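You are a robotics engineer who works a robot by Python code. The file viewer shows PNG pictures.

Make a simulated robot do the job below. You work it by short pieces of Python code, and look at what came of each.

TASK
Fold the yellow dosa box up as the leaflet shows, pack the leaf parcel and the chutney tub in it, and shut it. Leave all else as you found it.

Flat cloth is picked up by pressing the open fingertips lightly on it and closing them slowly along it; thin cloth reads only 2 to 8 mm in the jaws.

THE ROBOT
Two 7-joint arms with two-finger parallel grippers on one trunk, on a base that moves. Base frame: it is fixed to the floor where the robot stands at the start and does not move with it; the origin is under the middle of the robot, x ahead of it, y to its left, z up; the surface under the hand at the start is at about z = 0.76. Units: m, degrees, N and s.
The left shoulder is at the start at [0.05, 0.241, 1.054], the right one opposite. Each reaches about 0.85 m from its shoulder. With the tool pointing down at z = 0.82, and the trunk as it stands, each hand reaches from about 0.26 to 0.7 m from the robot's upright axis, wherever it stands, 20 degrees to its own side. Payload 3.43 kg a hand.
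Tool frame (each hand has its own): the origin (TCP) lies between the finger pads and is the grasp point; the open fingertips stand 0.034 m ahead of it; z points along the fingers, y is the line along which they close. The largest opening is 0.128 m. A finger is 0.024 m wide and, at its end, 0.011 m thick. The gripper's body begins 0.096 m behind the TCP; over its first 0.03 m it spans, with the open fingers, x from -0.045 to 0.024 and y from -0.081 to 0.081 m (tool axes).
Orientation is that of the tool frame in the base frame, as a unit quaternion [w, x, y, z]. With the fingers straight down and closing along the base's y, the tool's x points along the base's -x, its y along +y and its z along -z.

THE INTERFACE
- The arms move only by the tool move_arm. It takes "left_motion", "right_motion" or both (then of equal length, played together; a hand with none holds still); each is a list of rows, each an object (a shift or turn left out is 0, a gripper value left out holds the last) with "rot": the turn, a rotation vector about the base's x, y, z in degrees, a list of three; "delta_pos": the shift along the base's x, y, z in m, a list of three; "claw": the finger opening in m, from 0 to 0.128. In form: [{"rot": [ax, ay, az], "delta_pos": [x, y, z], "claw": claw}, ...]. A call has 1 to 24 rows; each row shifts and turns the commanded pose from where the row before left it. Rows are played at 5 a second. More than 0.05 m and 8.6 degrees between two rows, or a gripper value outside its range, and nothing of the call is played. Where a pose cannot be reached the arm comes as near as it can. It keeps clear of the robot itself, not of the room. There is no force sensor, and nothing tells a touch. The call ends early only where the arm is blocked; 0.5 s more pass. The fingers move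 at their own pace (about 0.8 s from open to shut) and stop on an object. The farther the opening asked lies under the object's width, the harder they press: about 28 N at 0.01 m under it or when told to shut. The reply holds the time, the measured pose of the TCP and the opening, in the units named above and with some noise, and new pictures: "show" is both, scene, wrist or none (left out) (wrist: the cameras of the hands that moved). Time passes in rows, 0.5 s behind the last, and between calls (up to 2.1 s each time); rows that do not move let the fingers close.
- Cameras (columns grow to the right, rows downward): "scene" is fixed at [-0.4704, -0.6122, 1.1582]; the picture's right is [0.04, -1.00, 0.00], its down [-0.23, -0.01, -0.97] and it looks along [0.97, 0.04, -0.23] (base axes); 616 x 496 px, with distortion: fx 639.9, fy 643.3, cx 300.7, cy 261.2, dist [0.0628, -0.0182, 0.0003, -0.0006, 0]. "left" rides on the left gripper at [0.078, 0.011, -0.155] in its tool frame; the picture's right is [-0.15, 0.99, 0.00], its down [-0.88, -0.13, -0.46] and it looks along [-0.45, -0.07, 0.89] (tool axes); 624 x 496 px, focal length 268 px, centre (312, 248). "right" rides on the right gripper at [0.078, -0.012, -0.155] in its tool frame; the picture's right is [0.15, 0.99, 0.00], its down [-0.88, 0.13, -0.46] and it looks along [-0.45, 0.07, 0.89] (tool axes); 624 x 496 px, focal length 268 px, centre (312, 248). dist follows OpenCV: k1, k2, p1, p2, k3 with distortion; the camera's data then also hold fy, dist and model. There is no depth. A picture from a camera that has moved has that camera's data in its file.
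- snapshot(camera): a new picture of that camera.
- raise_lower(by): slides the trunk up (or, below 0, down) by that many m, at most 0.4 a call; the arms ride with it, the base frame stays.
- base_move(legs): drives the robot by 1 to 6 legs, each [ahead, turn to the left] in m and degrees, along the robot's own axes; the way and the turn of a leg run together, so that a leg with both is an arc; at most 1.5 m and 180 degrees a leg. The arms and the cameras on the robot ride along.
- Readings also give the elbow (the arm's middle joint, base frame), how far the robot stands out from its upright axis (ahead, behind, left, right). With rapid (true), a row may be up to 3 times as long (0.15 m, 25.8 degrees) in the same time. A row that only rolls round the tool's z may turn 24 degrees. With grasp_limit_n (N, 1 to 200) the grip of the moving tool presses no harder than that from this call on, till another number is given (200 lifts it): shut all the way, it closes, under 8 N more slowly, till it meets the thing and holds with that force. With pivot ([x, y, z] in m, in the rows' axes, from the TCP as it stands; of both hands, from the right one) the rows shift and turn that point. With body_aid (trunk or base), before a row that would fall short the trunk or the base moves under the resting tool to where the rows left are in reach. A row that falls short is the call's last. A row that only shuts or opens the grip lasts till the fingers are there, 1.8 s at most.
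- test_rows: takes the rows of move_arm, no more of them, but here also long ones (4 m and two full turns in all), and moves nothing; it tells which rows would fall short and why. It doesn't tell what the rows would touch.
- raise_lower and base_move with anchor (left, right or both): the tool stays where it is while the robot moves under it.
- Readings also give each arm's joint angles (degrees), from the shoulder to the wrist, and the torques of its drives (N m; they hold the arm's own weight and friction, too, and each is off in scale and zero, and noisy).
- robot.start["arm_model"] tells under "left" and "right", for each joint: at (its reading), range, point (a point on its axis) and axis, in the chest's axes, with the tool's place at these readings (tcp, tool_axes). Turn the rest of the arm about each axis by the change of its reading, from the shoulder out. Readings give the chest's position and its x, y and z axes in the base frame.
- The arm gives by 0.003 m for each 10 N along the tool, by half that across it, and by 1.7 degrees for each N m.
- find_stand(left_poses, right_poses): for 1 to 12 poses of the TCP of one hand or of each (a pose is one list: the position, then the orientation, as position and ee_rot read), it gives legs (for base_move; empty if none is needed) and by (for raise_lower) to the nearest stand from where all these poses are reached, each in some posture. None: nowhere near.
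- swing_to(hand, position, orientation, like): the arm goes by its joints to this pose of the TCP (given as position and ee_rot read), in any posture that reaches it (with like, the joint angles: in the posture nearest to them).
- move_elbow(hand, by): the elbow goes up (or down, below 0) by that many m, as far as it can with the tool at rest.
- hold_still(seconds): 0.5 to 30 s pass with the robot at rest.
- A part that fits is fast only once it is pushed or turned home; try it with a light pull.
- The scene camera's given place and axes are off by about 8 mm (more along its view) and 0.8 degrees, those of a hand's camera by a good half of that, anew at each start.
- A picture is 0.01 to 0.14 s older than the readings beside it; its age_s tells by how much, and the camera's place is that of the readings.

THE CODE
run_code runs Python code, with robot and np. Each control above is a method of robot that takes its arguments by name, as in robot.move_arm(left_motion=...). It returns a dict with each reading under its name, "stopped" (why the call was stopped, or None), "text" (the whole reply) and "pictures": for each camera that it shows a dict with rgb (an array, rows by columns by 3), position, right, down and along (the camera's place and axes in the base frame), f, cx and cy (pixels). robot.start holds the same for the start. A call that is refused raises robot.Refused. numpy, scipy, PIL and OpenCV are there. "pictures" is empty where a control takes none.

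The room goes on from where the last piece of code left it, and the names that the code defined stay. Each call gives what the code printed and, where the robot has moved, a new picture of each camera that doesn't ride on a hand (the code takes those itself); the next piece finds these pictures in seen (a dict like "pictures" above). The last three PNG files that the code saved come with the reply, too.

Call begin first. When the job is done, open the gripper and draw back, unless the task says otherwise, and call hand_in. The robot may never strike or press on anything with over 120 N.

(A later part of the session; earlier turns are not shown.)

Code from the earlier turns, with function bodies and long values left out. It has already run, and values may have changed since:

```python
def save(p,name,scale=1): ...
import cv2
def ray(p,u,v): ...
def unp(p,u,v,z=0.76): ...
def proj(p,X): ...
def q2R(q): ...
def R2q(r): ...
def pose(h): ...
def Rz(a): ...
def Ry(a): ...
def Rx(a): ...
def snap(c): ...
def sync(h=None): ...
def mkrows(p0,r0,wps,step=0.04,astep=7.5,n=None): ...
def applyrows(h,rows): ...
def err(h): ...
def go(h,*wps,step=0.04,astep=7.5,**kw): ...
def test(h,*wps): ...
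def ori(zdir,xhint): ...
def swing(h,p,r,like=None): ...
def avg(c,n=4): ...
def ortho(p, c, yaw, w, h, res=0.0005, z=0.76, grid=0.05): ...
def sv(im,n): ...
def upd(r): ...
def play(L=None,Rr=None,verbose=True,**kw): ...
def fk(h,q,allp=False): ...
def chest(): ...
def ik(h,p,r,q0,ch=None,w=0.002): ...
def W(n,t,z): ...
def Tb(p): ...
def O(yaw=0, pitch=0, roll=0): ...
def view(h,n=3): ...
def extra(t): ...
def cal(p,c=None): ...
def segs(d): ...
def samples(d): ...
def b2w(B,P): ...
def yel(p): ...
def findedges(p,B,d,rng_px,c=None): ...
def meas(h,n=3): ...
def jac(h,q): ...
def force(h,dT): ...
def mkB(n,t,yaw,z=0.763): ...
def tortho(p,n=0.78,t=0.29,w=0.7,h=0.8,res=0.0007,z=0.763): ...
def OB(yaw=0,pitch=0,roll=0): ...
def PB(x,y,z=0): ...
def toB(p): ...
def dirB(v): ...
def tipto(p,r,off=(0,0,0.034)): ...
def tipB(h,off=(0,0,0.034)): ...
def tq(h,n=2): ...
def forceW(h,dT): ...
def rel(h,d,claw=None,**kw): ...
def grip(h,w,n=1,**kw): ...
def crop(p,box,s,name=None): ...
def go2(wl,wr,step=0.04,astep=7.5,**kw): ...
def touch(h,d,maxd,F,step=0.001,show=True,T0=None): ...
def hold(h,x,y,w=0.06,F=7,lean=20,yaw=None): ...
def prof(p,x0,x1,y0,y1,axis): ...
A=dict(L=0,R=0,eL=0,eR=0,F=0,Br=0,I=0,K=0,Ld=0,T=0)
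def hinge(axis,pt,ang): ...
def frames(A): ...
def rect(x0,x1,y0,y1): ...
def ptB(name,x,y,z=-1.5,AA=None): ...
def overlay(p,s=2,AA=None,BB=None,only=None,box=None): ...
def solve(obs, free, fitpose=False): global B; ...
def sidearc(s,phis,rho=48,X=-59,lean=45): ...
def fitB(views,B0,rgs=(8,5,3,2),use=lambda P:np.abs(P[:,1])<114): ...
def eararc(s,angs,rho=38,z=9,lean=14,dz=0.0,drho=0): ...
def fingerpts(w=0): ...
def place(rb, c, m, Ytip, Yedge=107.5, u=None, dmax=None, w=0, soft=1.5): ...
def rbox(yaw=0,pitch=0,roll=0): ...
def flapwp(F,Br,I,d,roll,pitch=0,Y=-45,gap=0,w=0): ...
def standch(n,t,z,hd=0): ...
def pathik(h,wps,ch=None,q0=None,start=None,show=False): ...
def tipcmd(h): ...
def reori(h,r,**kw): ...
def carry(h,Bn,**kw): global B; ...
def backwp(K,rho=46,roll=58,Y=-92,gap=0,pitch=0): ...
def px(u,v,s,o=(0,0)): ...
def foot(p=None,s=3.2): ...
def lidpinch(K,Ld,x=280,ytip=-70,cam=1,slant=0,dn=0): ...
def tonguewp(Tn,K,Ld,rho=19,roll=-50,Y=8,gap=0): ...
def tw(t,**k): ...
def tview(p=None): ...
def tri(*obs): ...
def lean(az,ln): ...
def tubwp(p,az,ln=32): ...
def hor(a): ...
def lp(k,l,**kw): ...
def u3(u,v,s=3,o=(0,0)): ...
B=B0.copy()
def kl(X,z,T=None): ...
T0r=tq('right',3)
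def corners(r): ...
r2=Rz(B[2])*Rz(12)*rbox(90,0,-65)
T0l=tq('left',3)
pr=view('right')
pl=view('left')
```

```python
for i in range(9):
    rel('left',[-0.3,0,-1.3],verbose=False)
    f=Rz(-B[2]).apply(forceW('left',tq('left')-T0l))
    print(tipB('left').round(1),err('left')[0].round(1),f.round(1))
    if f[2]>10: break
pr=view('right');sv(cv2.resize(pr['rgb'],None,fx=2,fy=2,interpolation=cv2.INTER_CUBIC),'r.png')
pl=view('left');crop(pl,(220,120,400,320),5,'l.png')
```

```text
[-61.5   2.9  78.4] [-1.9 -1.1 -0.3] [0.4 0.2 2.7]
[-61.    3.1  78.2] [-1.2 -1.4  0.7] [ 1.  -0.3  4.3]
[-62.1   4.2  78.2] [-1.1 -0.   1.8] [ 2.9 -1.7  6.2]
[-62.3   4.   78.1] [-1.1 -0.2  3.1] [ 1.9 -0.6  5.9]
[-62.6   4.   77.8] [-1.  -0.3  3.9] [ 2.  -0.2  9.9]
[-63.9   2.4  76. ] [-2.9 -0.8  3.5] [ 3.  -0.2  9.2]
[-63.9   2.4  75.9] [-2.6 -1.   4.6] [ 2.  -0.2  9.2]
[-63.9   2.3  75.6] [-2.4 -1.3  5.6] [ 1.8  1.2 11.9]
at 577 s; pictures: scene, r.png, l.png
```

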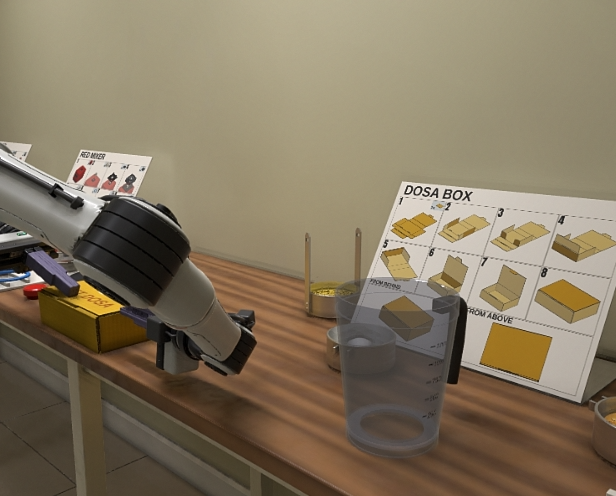

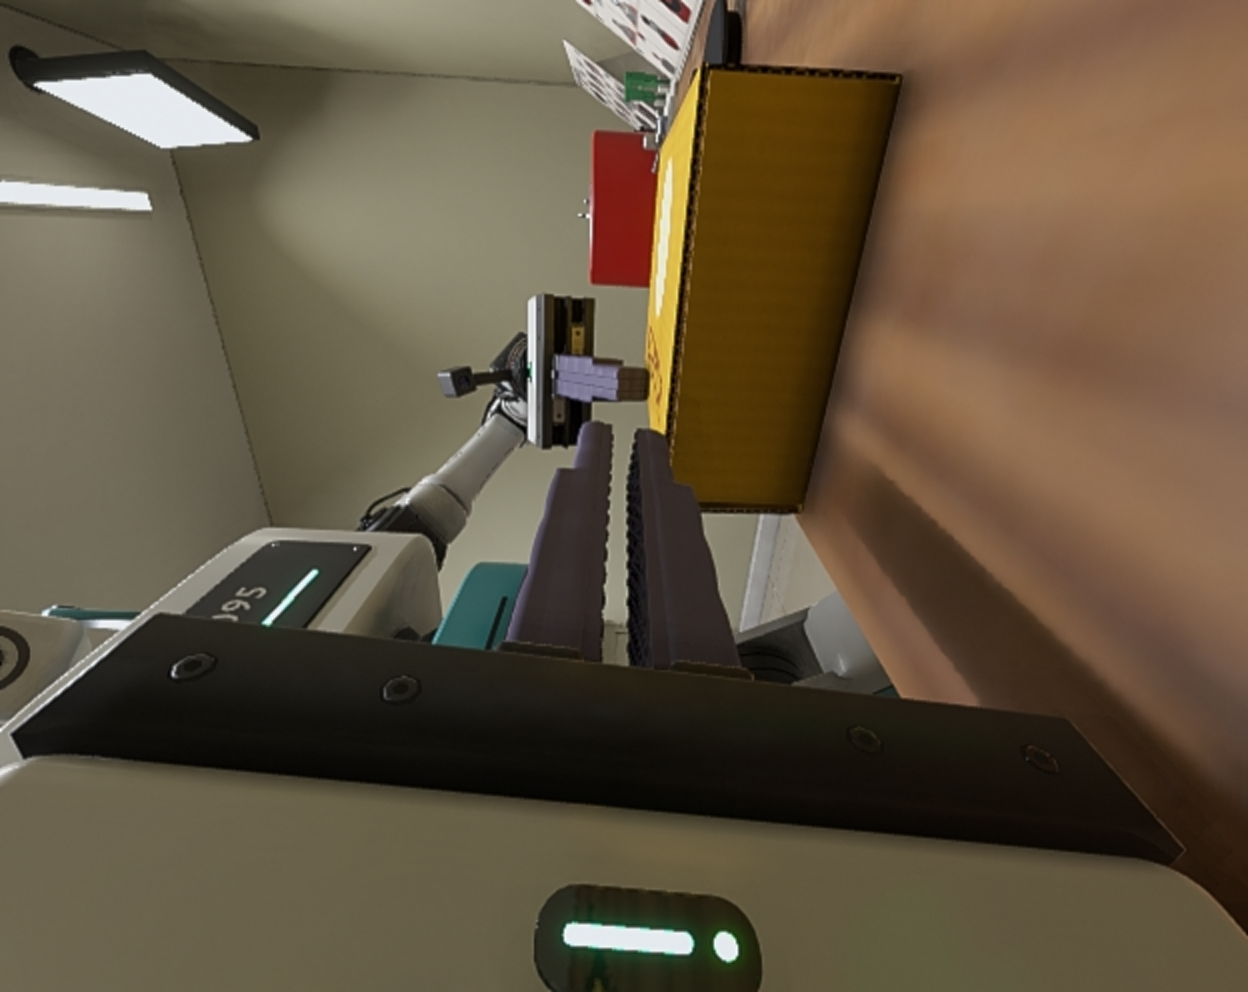

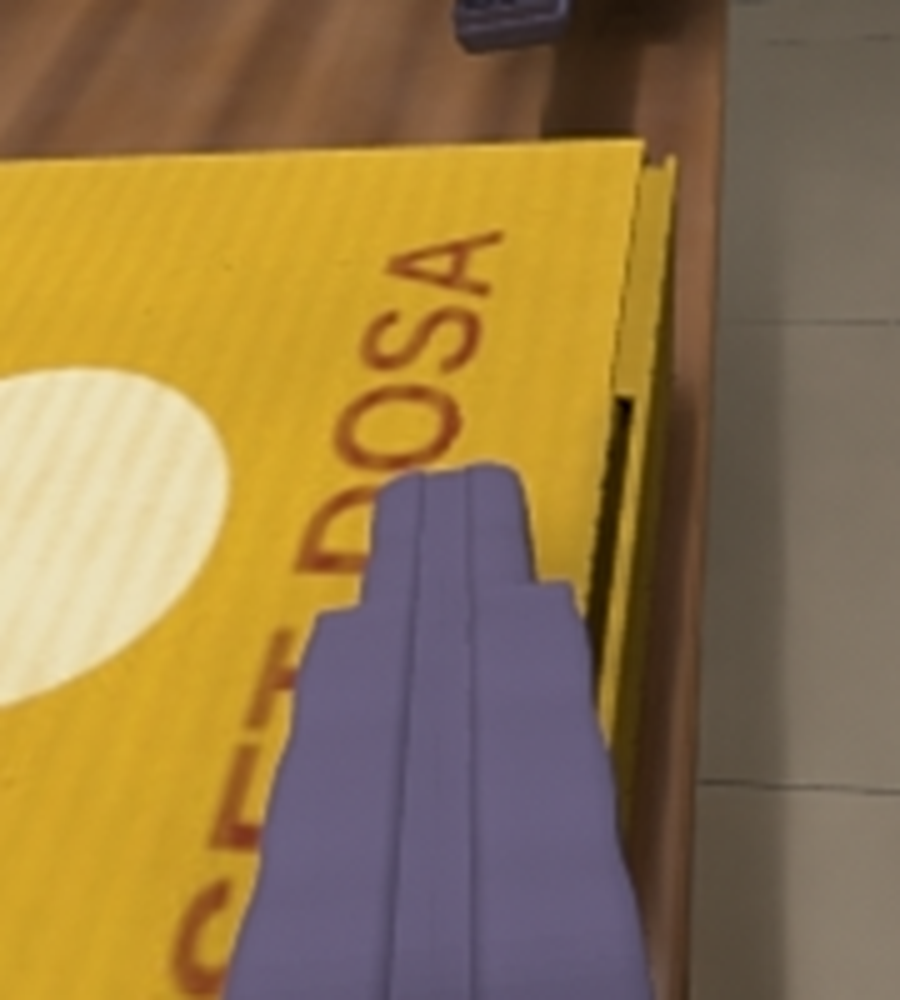

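```python
for i in range(2):
    rel('left',[0,0,-1.2],verbose=False)
    f=Rz(-B[2]).apply(forceW('left',tq('left')-T0l))
    print(tipB('left').round(1),err('left')[0].round(1),f.round(1))
upd(robot.hold_still(seconds=25))
pr0=view('right');crop(pr0,(300,20,470,270),4,'r0.png')
rel('left',[2,0,8],step=0.002)
rel('left',[0,0,20],step=0.005)
upd(robot.hold_still(seconds=3))
pr=view('right');crop(pr,(300,20,470,270),4,'r1.png')
pl=view('left');sv(cv2.resize(pl['rgb'],None,fx=2,fy=2,interpolation=cv2.INTER_CUBIC),'l.png')
```

```text
[-63.4   3.4  75.3] [-1.4 -0.7  6.4] [ 3.3 -1.3 12.7]
[-64.1   2.7  75.1] [-2.3 -0.7  7.2] [ 5.6 -1.7 16.1]
left pos [ 0.6412 -0.138   0.8533] err mm [-3.7  0.9  0.7] deg [-0.3  0.2  0.2] open 0.0 t 603.7
left pos [ 0.6443 -0.1398  0.8723] err mm [-0.6 -0.9 -0.3] deg [ 0.2 -0.1  0.5] open 0.0 t 604.9
at 608 s; pictures: scene, r0.png, r1.png, l.png
```

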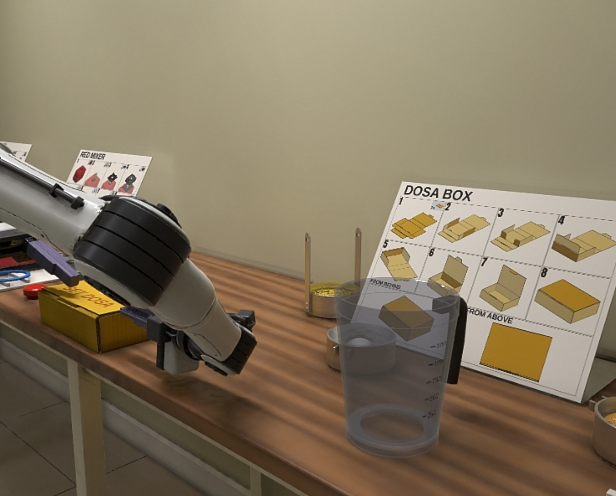

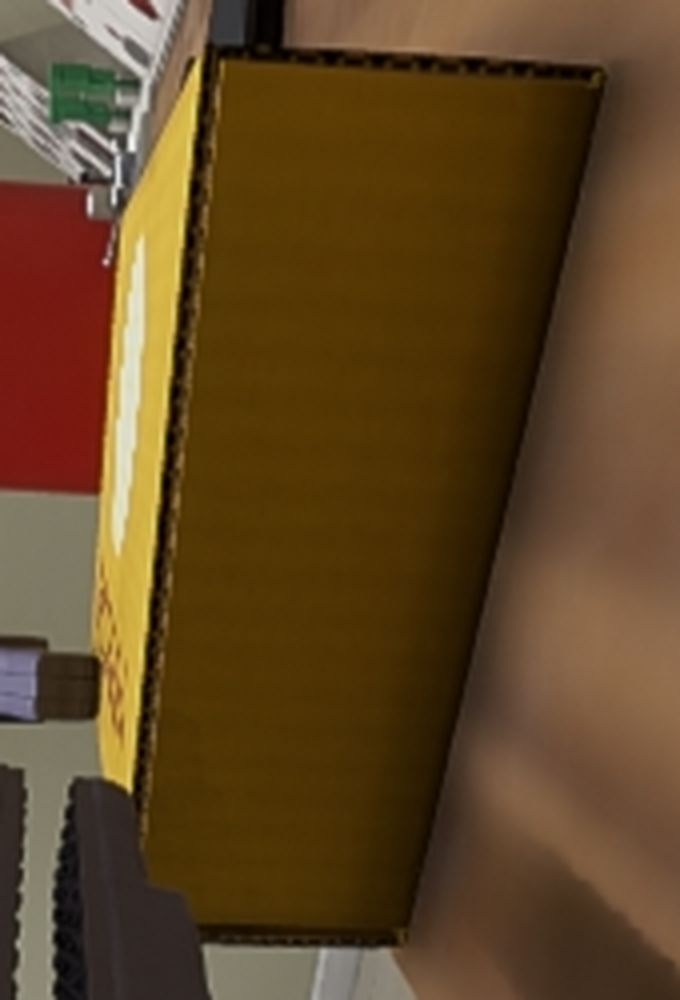

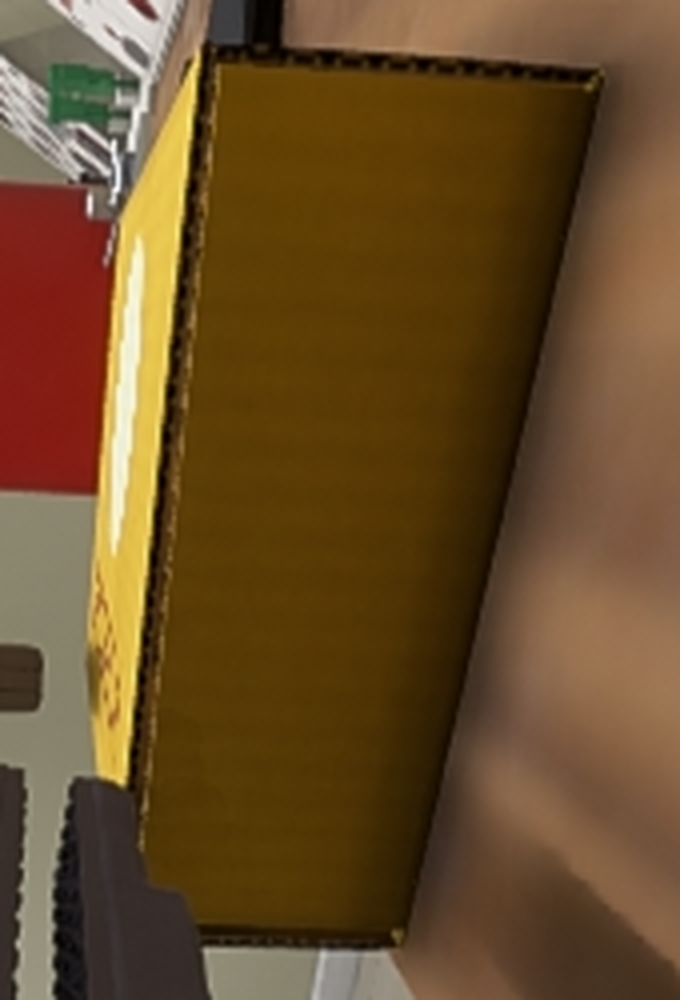

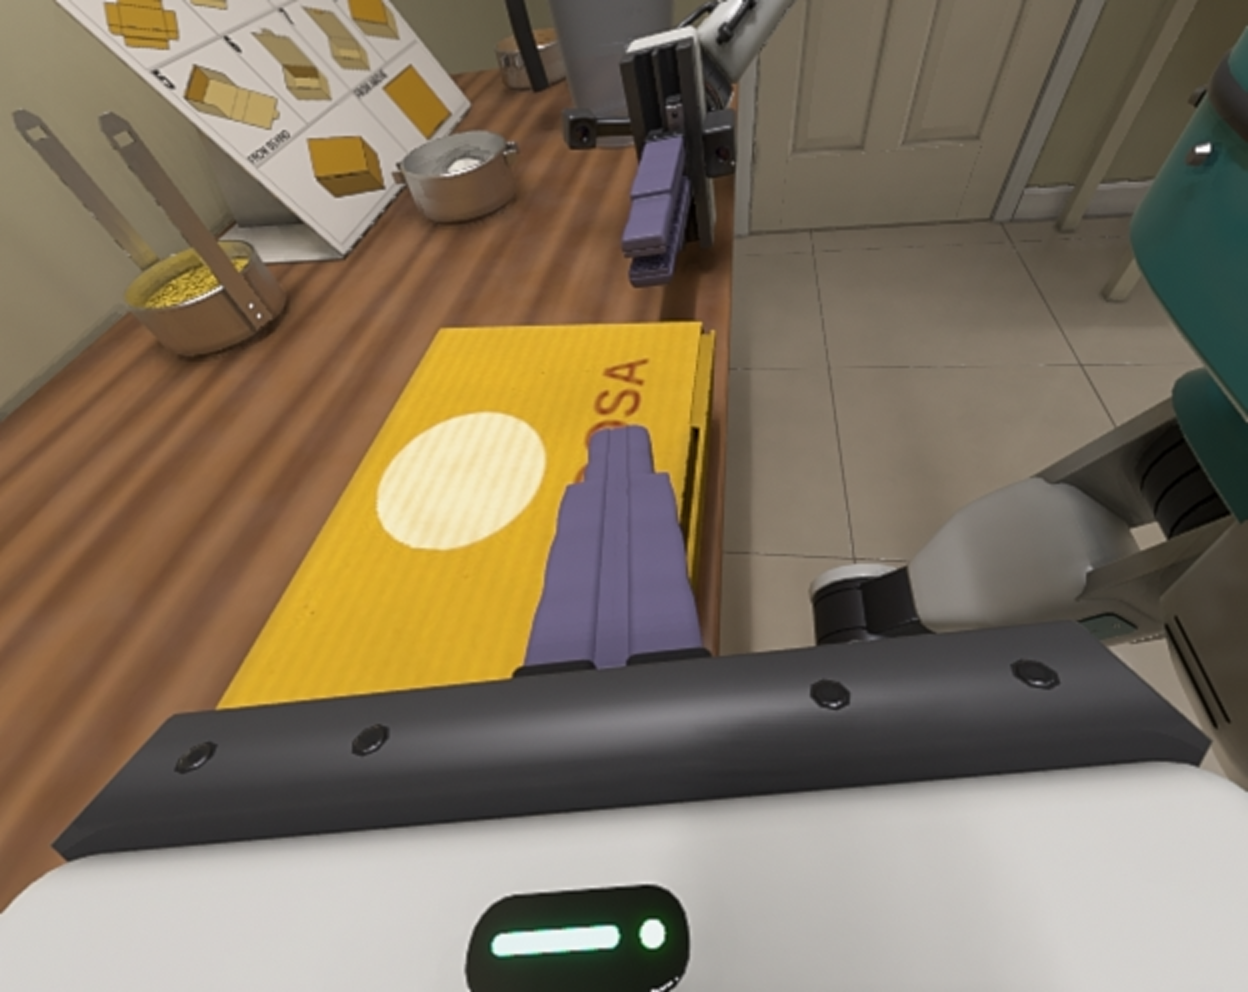

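```python
r3=Rz(B[2])*Rz(20)*rbox(90,0,-70)
w=[(tipto(PB(-112,8,95),r2),r2),(tipto(PB(-125,0,50),r3),r3)]
print(test('left',*w))
go('left',*w,step=0.015,astep=4)
pl=view('left');sv(cv2.resize(pl['rgb'],None,fx=2,fy=2,interpolation=cv2.INTER_CUBIC),'l.png')
pra=view('right',5)
upd(robot.hold_still(seconds=30))
pl2=view('left');prb=view('right',5)
a=cv2.resize(pl['rgb'][110:330,150:310],None,fx=4,fy=4,interpolation=cv2.INTER_CUBIC);b=cv2.resize(pl2['rgb'][110:330,150:310],None,fx=4,fy=4,interpolation=cv2.INTER_CUBIC)
sv(np.hstack([a,b]),'lcmp.png')
a=cv2.resize(pra['rgb'][150:230,310:360],None,fx=10,fy=10,interpolation=cv2.INTER_CUBIC);b=cv2.resize(prb['rgb'][150:230,310:360],None,fx=10,fy=10,interpolation=cv2.INTER_CUBIC)
sv(np.hstack([a,b]),'rcmp.png')
```

```text
every row is in reach
left pos [ 0.5915 -0.0945  0.824 ] err mm [-0.4  1.  -0.6] deg [-0.2  0.   0.4] open 0.0 t 610.0
at 640 s; pictures: scene, l.png, lcmp.png, rcmp.png
```

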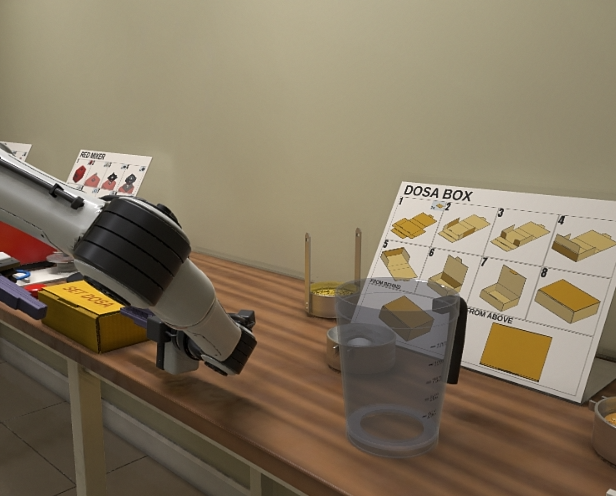

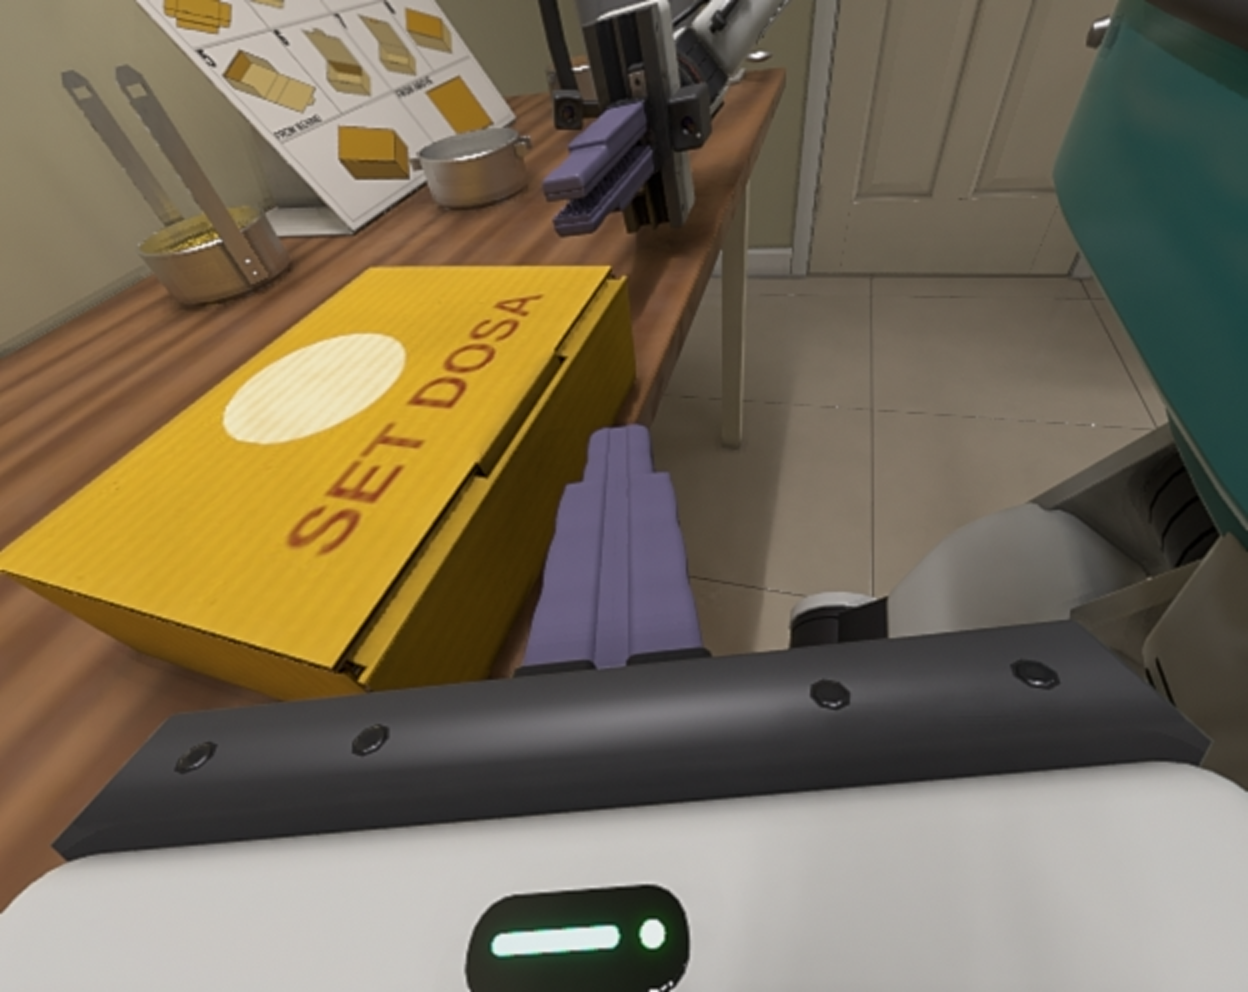

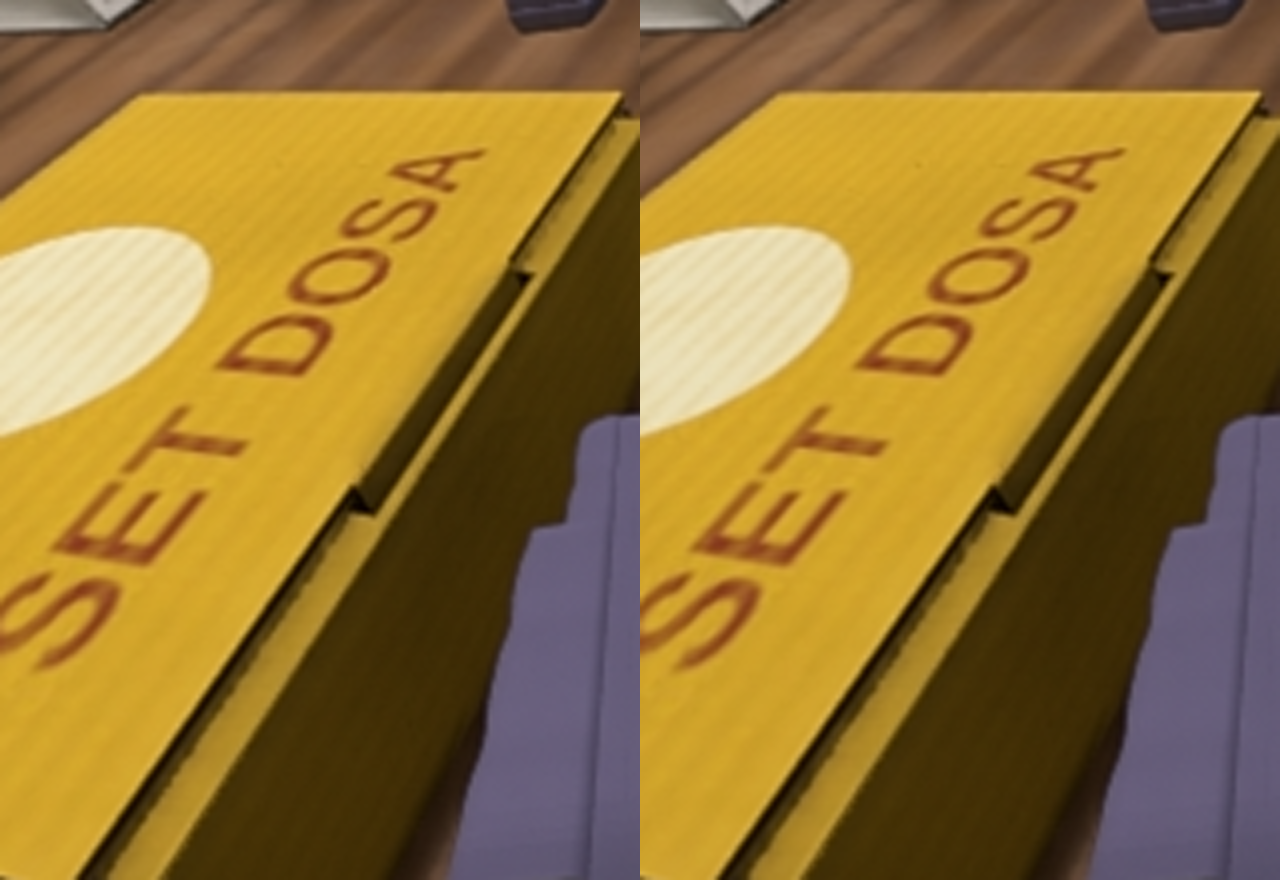

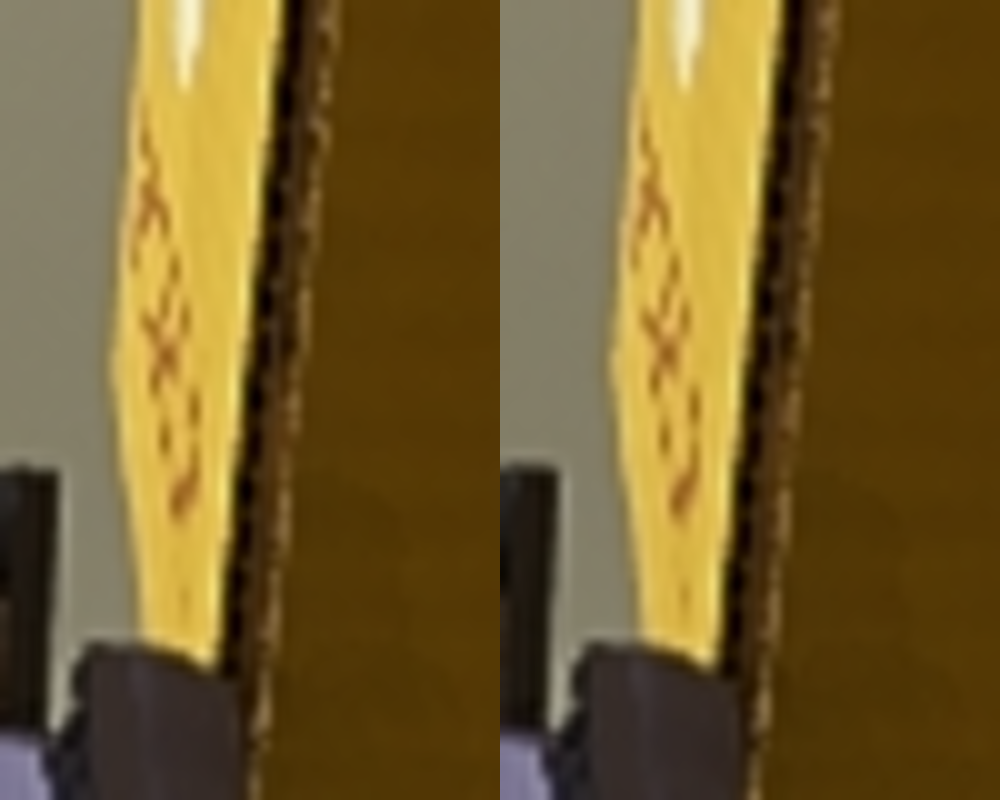

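```python
rel('right',[0,-15,15],step=0.01)
r4=Rz(B[2])*Rz(12)*rbox(90,0,-58)
w=[(tipto(PB(-112,-12,24),r4),r4),(tipto(PB(-100,-12,24),r4),r4),(tipto(PB(-72,-12,24),r4),r4)]
print(test('left',*w))
go('left',w[0],step=0.01,astep=3)
go('left',w[1],step=0.004)
T0l=tq('left',3)
for i in range(3):
    rel('left',[9,0,0],step=0.002,verbose=False)
    print(tipB('left').round(1),err('left')[0].round(1),Rz(-B[2]).apply(forceW('left',tq('left')-T0l)).round(1))
rel('left',[-25,0,0],step=0.005)
pl=view('left');sv(cv2.resize(pl['rgb'],None,fx=2,fy=2,interpolation=cv2.INTER_CUBIC),'l.png')
pr=view('right');sv(cv2.resize(pr['rgb'],None,fx=2,fy=2,interpolation=cv2.INTER_CUBIC),'r.png')
```

```text
right pos [ 0.4951 -0.3241  0.8619] err mm [ 0.6 -0.9  0.8] deg [ 0.1 -0.2 -0. ] open 0.0076 t 641.0
every row is in reach
left pos [ 0.5949 -0.1183  0.8057] err mm [-0.4 -0.5  0.7] deg [-0.  -0.2  0.1] open 0.0 t 642.5
left pos [ 0.6022 -0.1275  0.8046] err mm [-1.8 -1.4 -0.4] deg [-0.1 -0.2  0.3] open 0.0 t 643.5
[-91.8 -14.6  23. ] [-2.5 -1.3 -1. ] [-1.  -2.4 -2.4]
[-83.1 -12.8  25.3] [-1.4  0.2  1.3] [-2.  -1.4 -1.9]
[-72.2 -14.2  23.8] [-1.2 -2.  -0.1] [-0.8 -2.4 -2.7]
left pos [ 0.6046 -0.1272  0.8048] err mm [-0.9  0.3 -0.2] deg [-0.  -0.1  0.3] open 0.0 t 648.8
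at 649 s; pictures: scene, l.png, r.png
```

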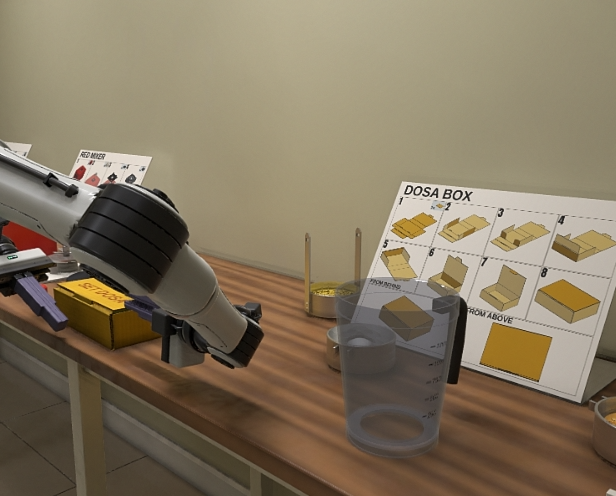

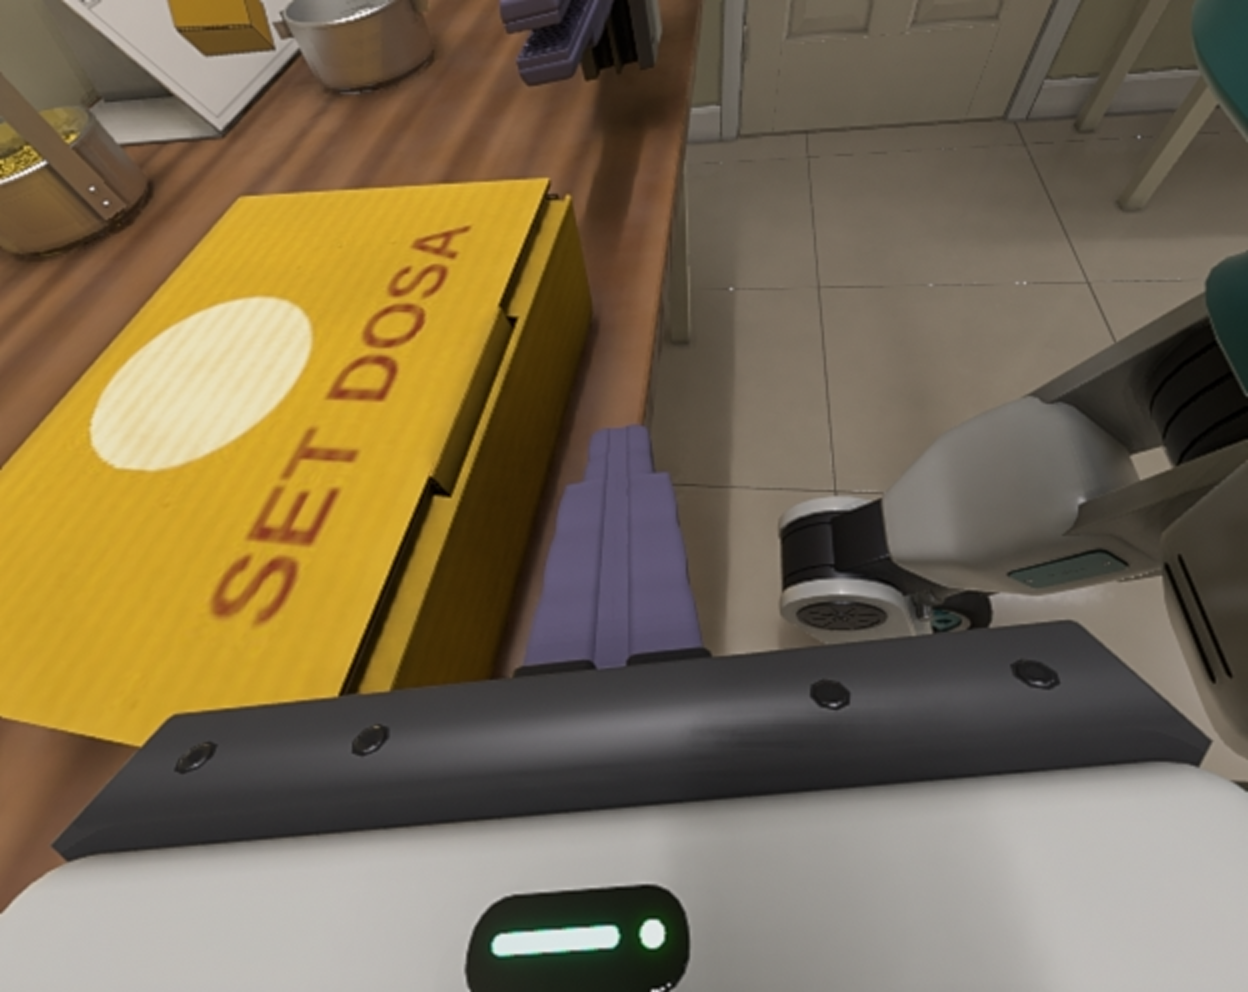

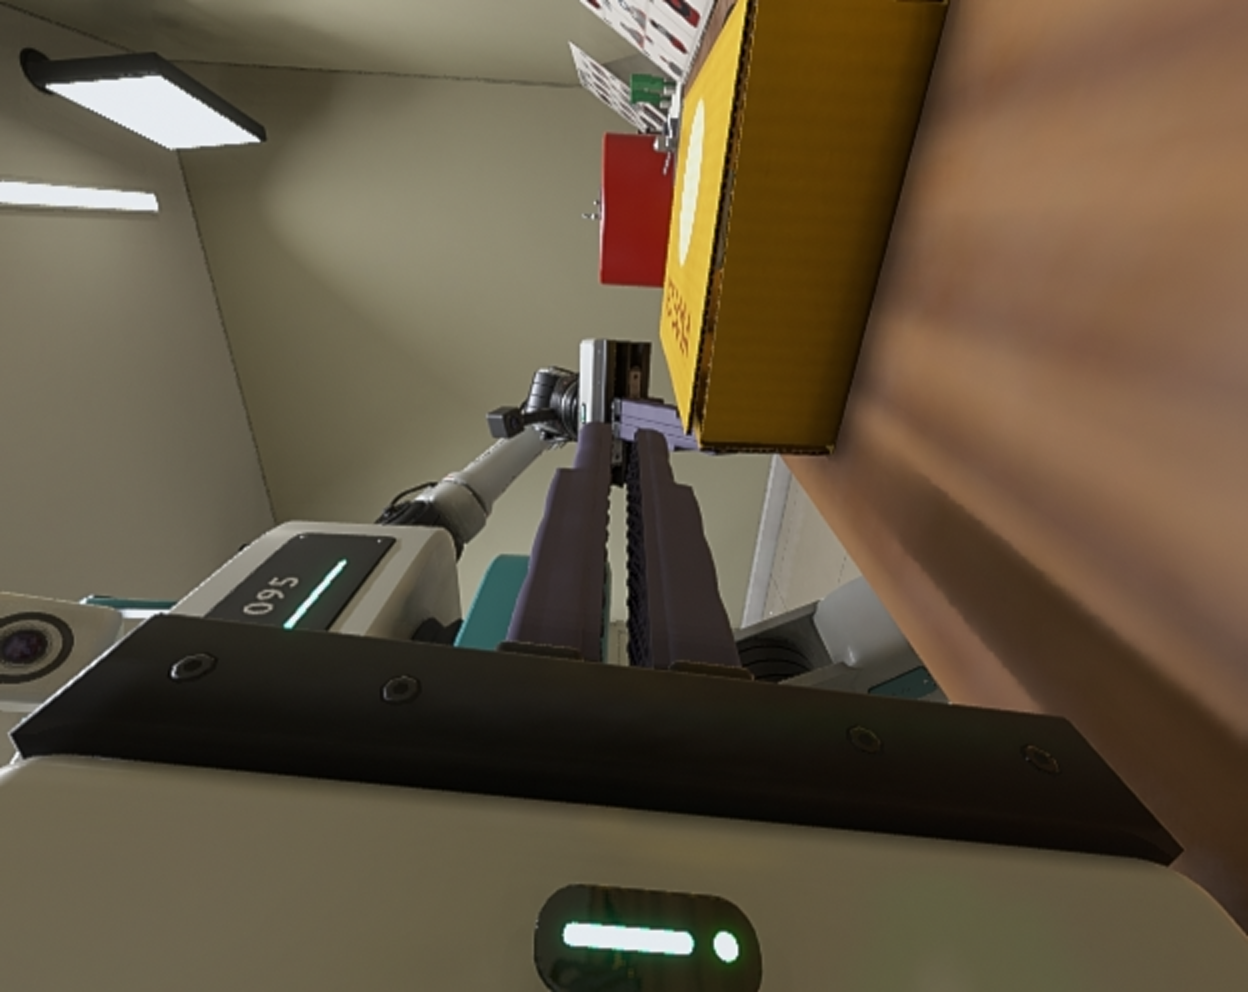

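```python
crop(pl,(200,80,310,260),6,'lc.png');crop(pr,(325,170,425,240),10,'rc.png')
Bold=B.copy()
B[:2]+=dirB([25,-9,0])[:2]/1000
A.update(K=88,Ld=90.5)
u2=lambda u,v:u3(u,v,2)
obs=[(pl,'Br',-144.6,38,*u2(451,495)),(pl,'Br',-144.6,-38,*u2(517,320)),(pl,'F',-143.2,-112,*u2(568,199)),(pl,'F',-82.5,-112,*u2(591,322)),
     (pr,'F',-143.2,-112,*u2(703,449)),(pr,'F',-82.5,-112,*u2(832,451))]
solve(obs,[],True)
print(toB(pl['position']),toB(pr['position']))
for nm,a,b in (('lid front right top',u2(549,178),u2(689,432)),):
    print(nm,tri([(pl,*a),(pr,*b)]) if False else '')
sv(overlay(pl,3,box=(0,50,320,390)),'l.png')
```

```text
{} [-2.  -3.4 -2.7] res [-0.6  0.6  1.2 -0.5  0.6  0.6  1.3 -4.8 -2.8 -2.8 -2.9 -0.8]
[-165.0307  107.0303  190.1   ] [  18.6092 -345.208   100.2   ]
lid front right top 
at 649 s; pictures: lc.png, rc.png, l.png
```

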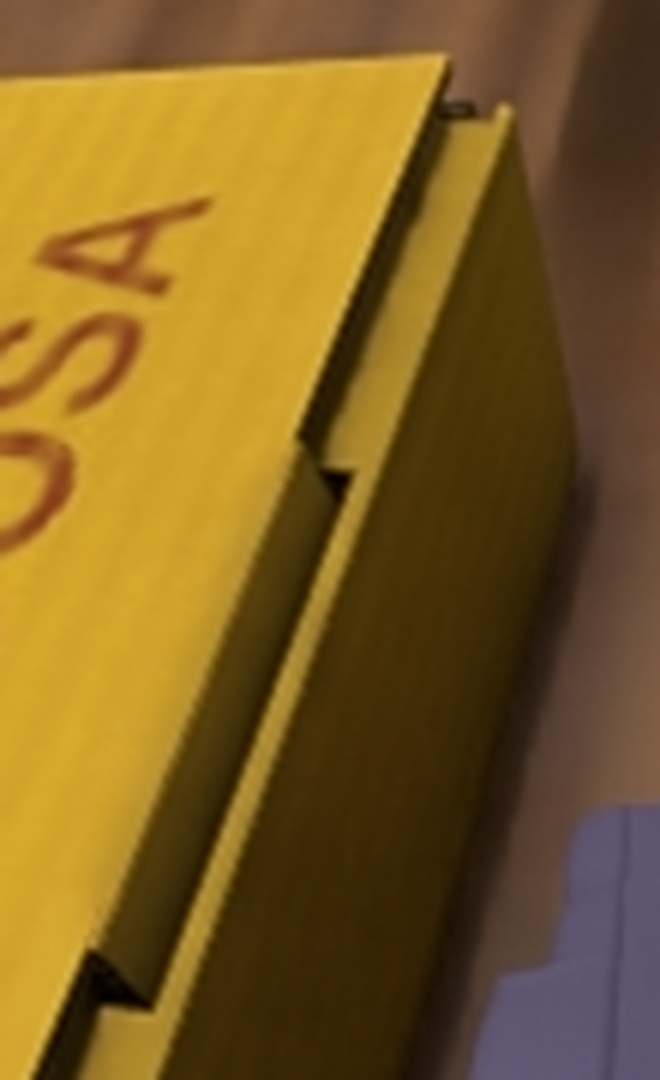

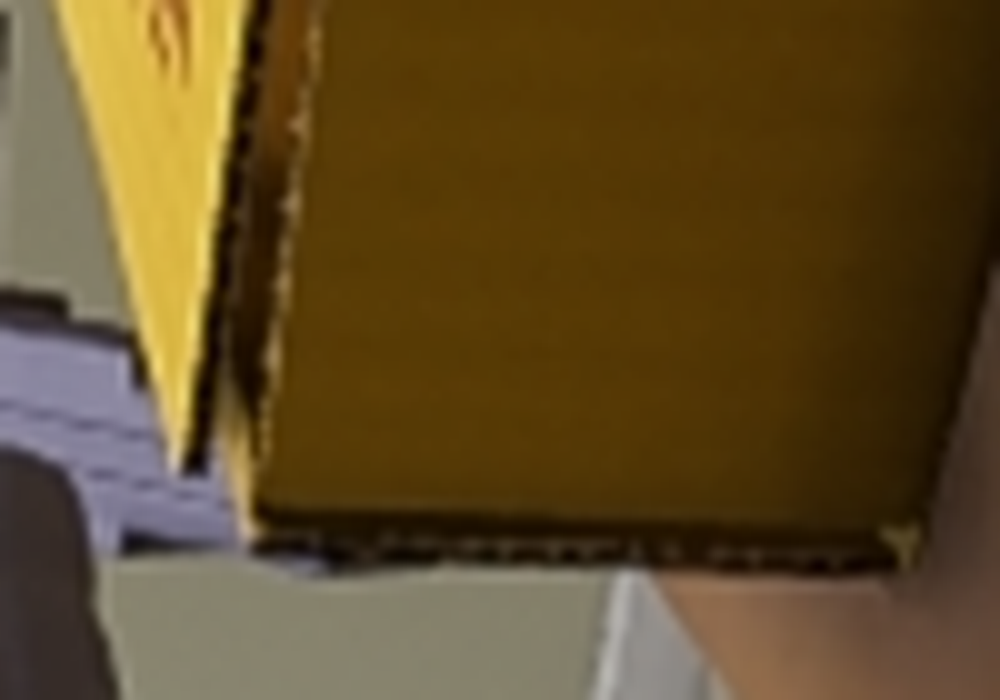

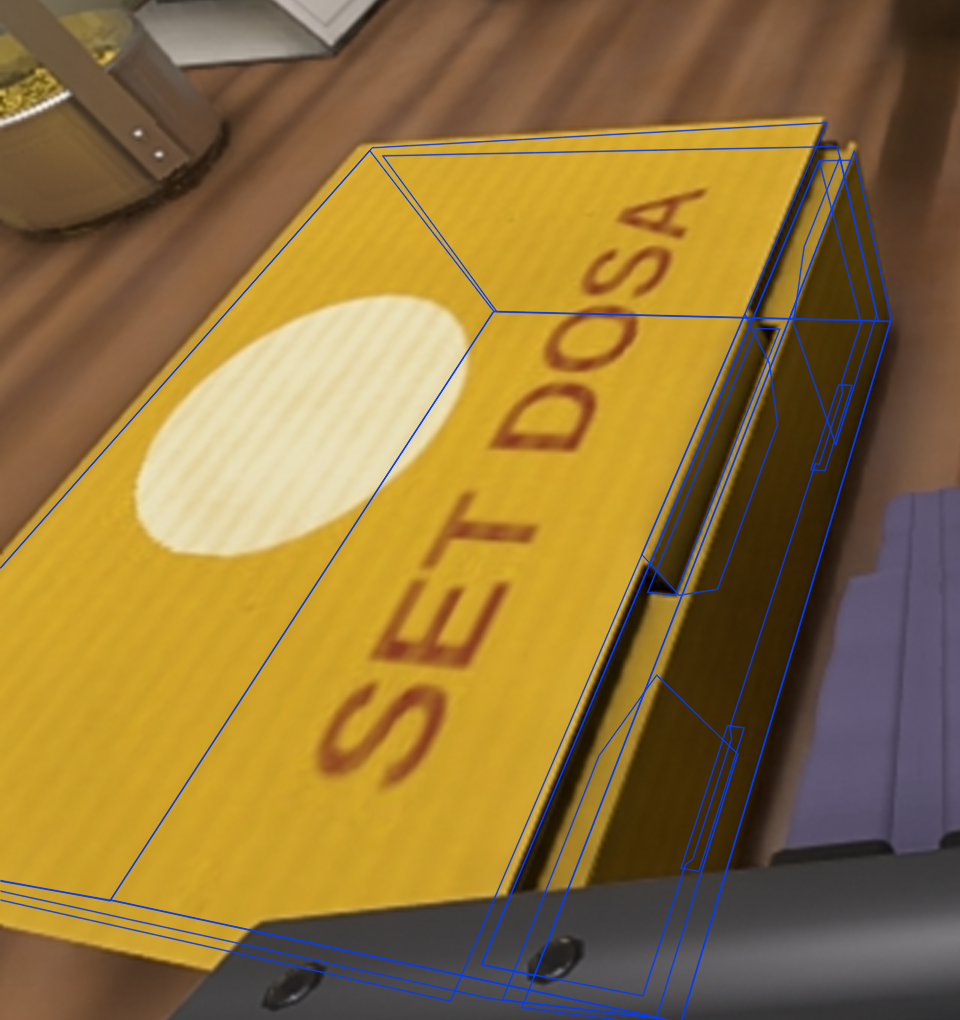

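```python
r2=Rz(B[2])*Rz(12)*rbox(90,0,-65)
w=[(tipto(PB(-120,4,55),r2),r2),(tipto(PB(-115,4,92),r2),r2),(tipto(PB(-62,-2,92),r2),r2),(tipto(PB(-62,-2,84),r2),r2)]
print(test('left',*w))
go('left',*w[:3],step=0.015,astep=4)
go('left',w[3],step=0.003)
T0l=tq('left',3)
print(tipB('left'))
for i in range(16):
    rel('left',[-0.3,0,-1.3],verbose=False)
    f=Rz(-B[2]).apply(forceW('left',tq('left')-T0l))
    print(tipB('left').round(1),err('left')[0].round(1),f.round(1))
    if f[2]>13: break
pr0=view('right');crop(pr0,(325,170,425,240),10,'r0.png')
pl=view('left');crop(pl,(220,120,400,320),5,'l.png')
```

```text
every row is in reach
left pos [ 0.6507 -0.1706  0.8687] err mm [-1.8 -1.3 -0.7] deg [ 0.2 -0.3  0.3] open 0.0 t 651.1
left pos [ 0.6495 -0.1706  0.8604] err mm [-3.  -1.3 -1. ] deg [ 0.1 -0.3  0.4] open 0.0 t 652.1
[-62.8586  -4.9804  82.884 ]
[-61.8  -2.9  81.7] [-0.6 -0.9 -0.8] [0.  1.  1.2]
[-62.2  -4.   81.1] [-1.5 -1.6 -0.1] [0.2 1.1 1.3]
[-61.6  -3.2  78.9] [-0.2 -1.7 -1.1] [ 1.5 -0.8  0.2]
[-64.1  -4.3  79.2] [-2.6 -0.8  0.5] [ 1.9 -0.5  0.6]
[-62.9  -3.   77.6] [-0.6 -1.   0.2] [ 1.  -1.5  1. ]
[-62.1  -2.3  75.4] [ 0.6 -1.3 -0.6] [1.  0.3 1.8]
[-64.8  -3.8  76.3] [-2.  -0.6  1.3] [ 1.8 -1.   4.7]
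[-64.7  -4.3  76.2] [-2.1 -1.2  2.5] [1.6 0.2 7.1]
[-64.9  -4.   76.2] [-1.8 -1.   3.6] [ 3.  -1.4  8.1]
[-64.8  -4.1  76.2] [-1.6 -1.2  4.8] [ 3.4  0.5 10.6]
[-66.4  -5.   75.1] [-3.1 -0.9  5. ] [ 2.7  0.7 12.2]
[-66.4  -5.7  75.1] [-3.4 -1.5  6.2] [ 3.5 -0.1 13.3]
at 658 s; pictures: scene, r0.png, l.png
```

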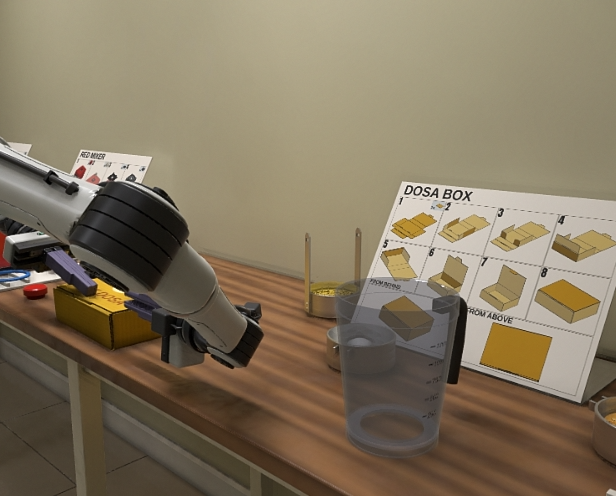

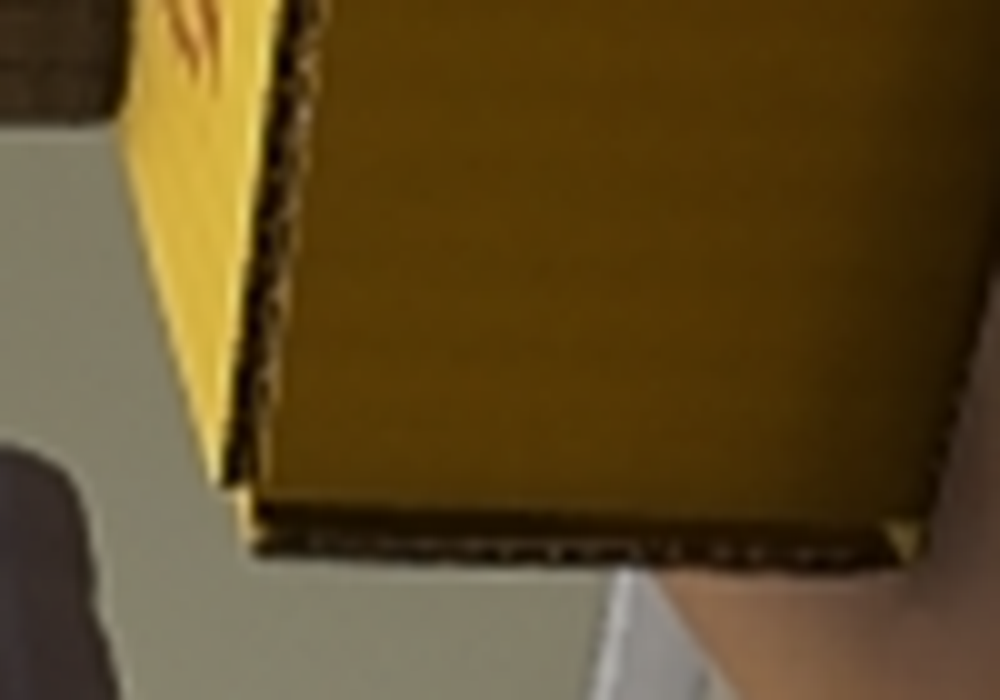

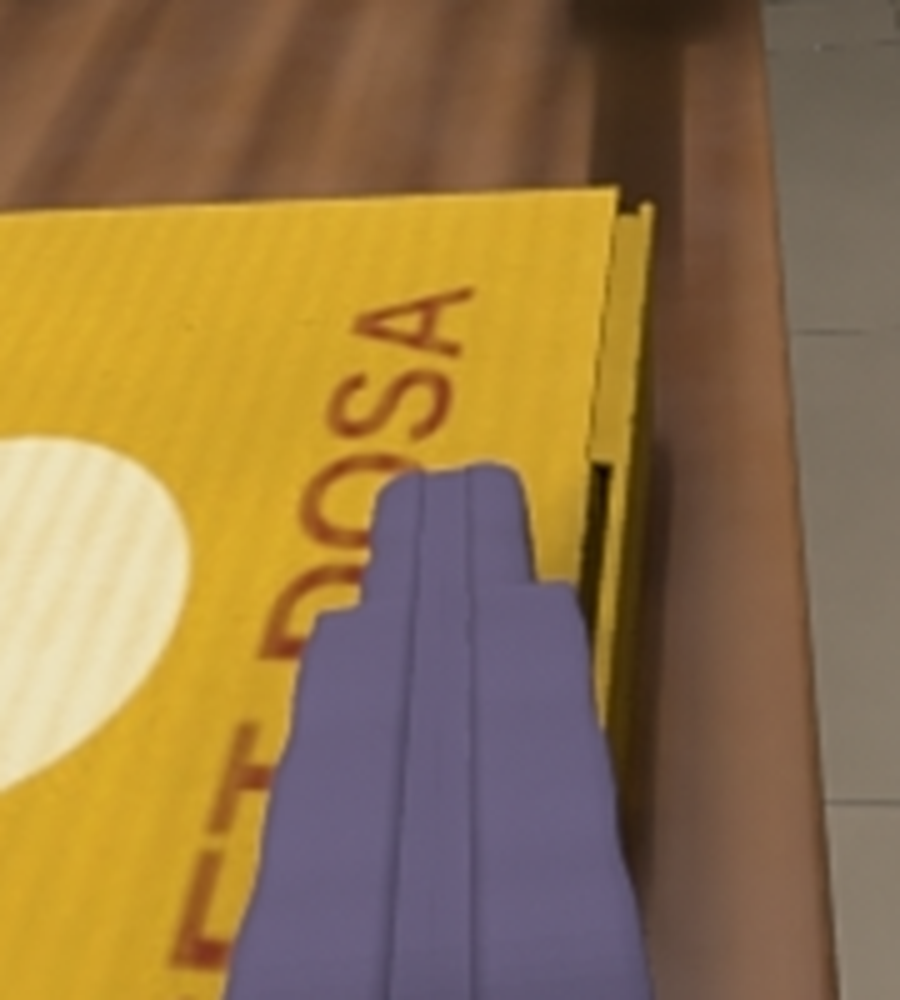

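```python
upd(robot.hold_still(seconds=30))
rel('left',[4,0,2],step=0.001)
rel('left',[2,0,2],step=0.001)
print(tipB('left').round(1),err('left')[0].round(1),Rz(-B[2]).apply(forceW('left',tq('left')-T0l)).round(1))
upd(robot.hold_still(seconds=2))
rel('left',[0,0,8],step=0.0007)
rel('left',[0,0,15],step=0.005)
pr1=view('right');crop(pr1,(325,170,425,240),10,'r1.png')
upd(robot.hold_still(seconds=30))
pr2=view('right');crop(pr2,(325,170,425,240),10,'r2.png')
pl=view('left');sv(cv2.resize(pl['rgb'],None,fx=2,fy=2,interpolation=cv2.INTER_CUBIC),'l.png')
```

```text
left pos [ 0.6503 -0.1708  0.8526] err mm [-2.5 -1.3  4.8] deg [-0.7  0.3  0.5] open 0.0 t 689.1
left pos [ 0.6526 -0.1696  0.8525] err mm [-1.6  1.4  2.7] deg [-0.4  0.1  0.5] open 0.0 t 690.2
[-61.4  -2.2  75.3] [-1.6  1.4  2.7] [0.7 1.3 7.1]
left pos [ 0.6544 -0.1709  0.8579] err mm [0.2 0.1 0.1] deg [ 0.2 -0.1  0.2] open 0.0 t 694.6
left pos [ 0.655  -0.1717  0.8719] err mm [ 0.8 -0.7 -0.9] deg [ 0.2 -0.2  0.6] open 0.0 t 695.5
at 726 s; pictures: scene, r1.png, r2.png, l.png
```

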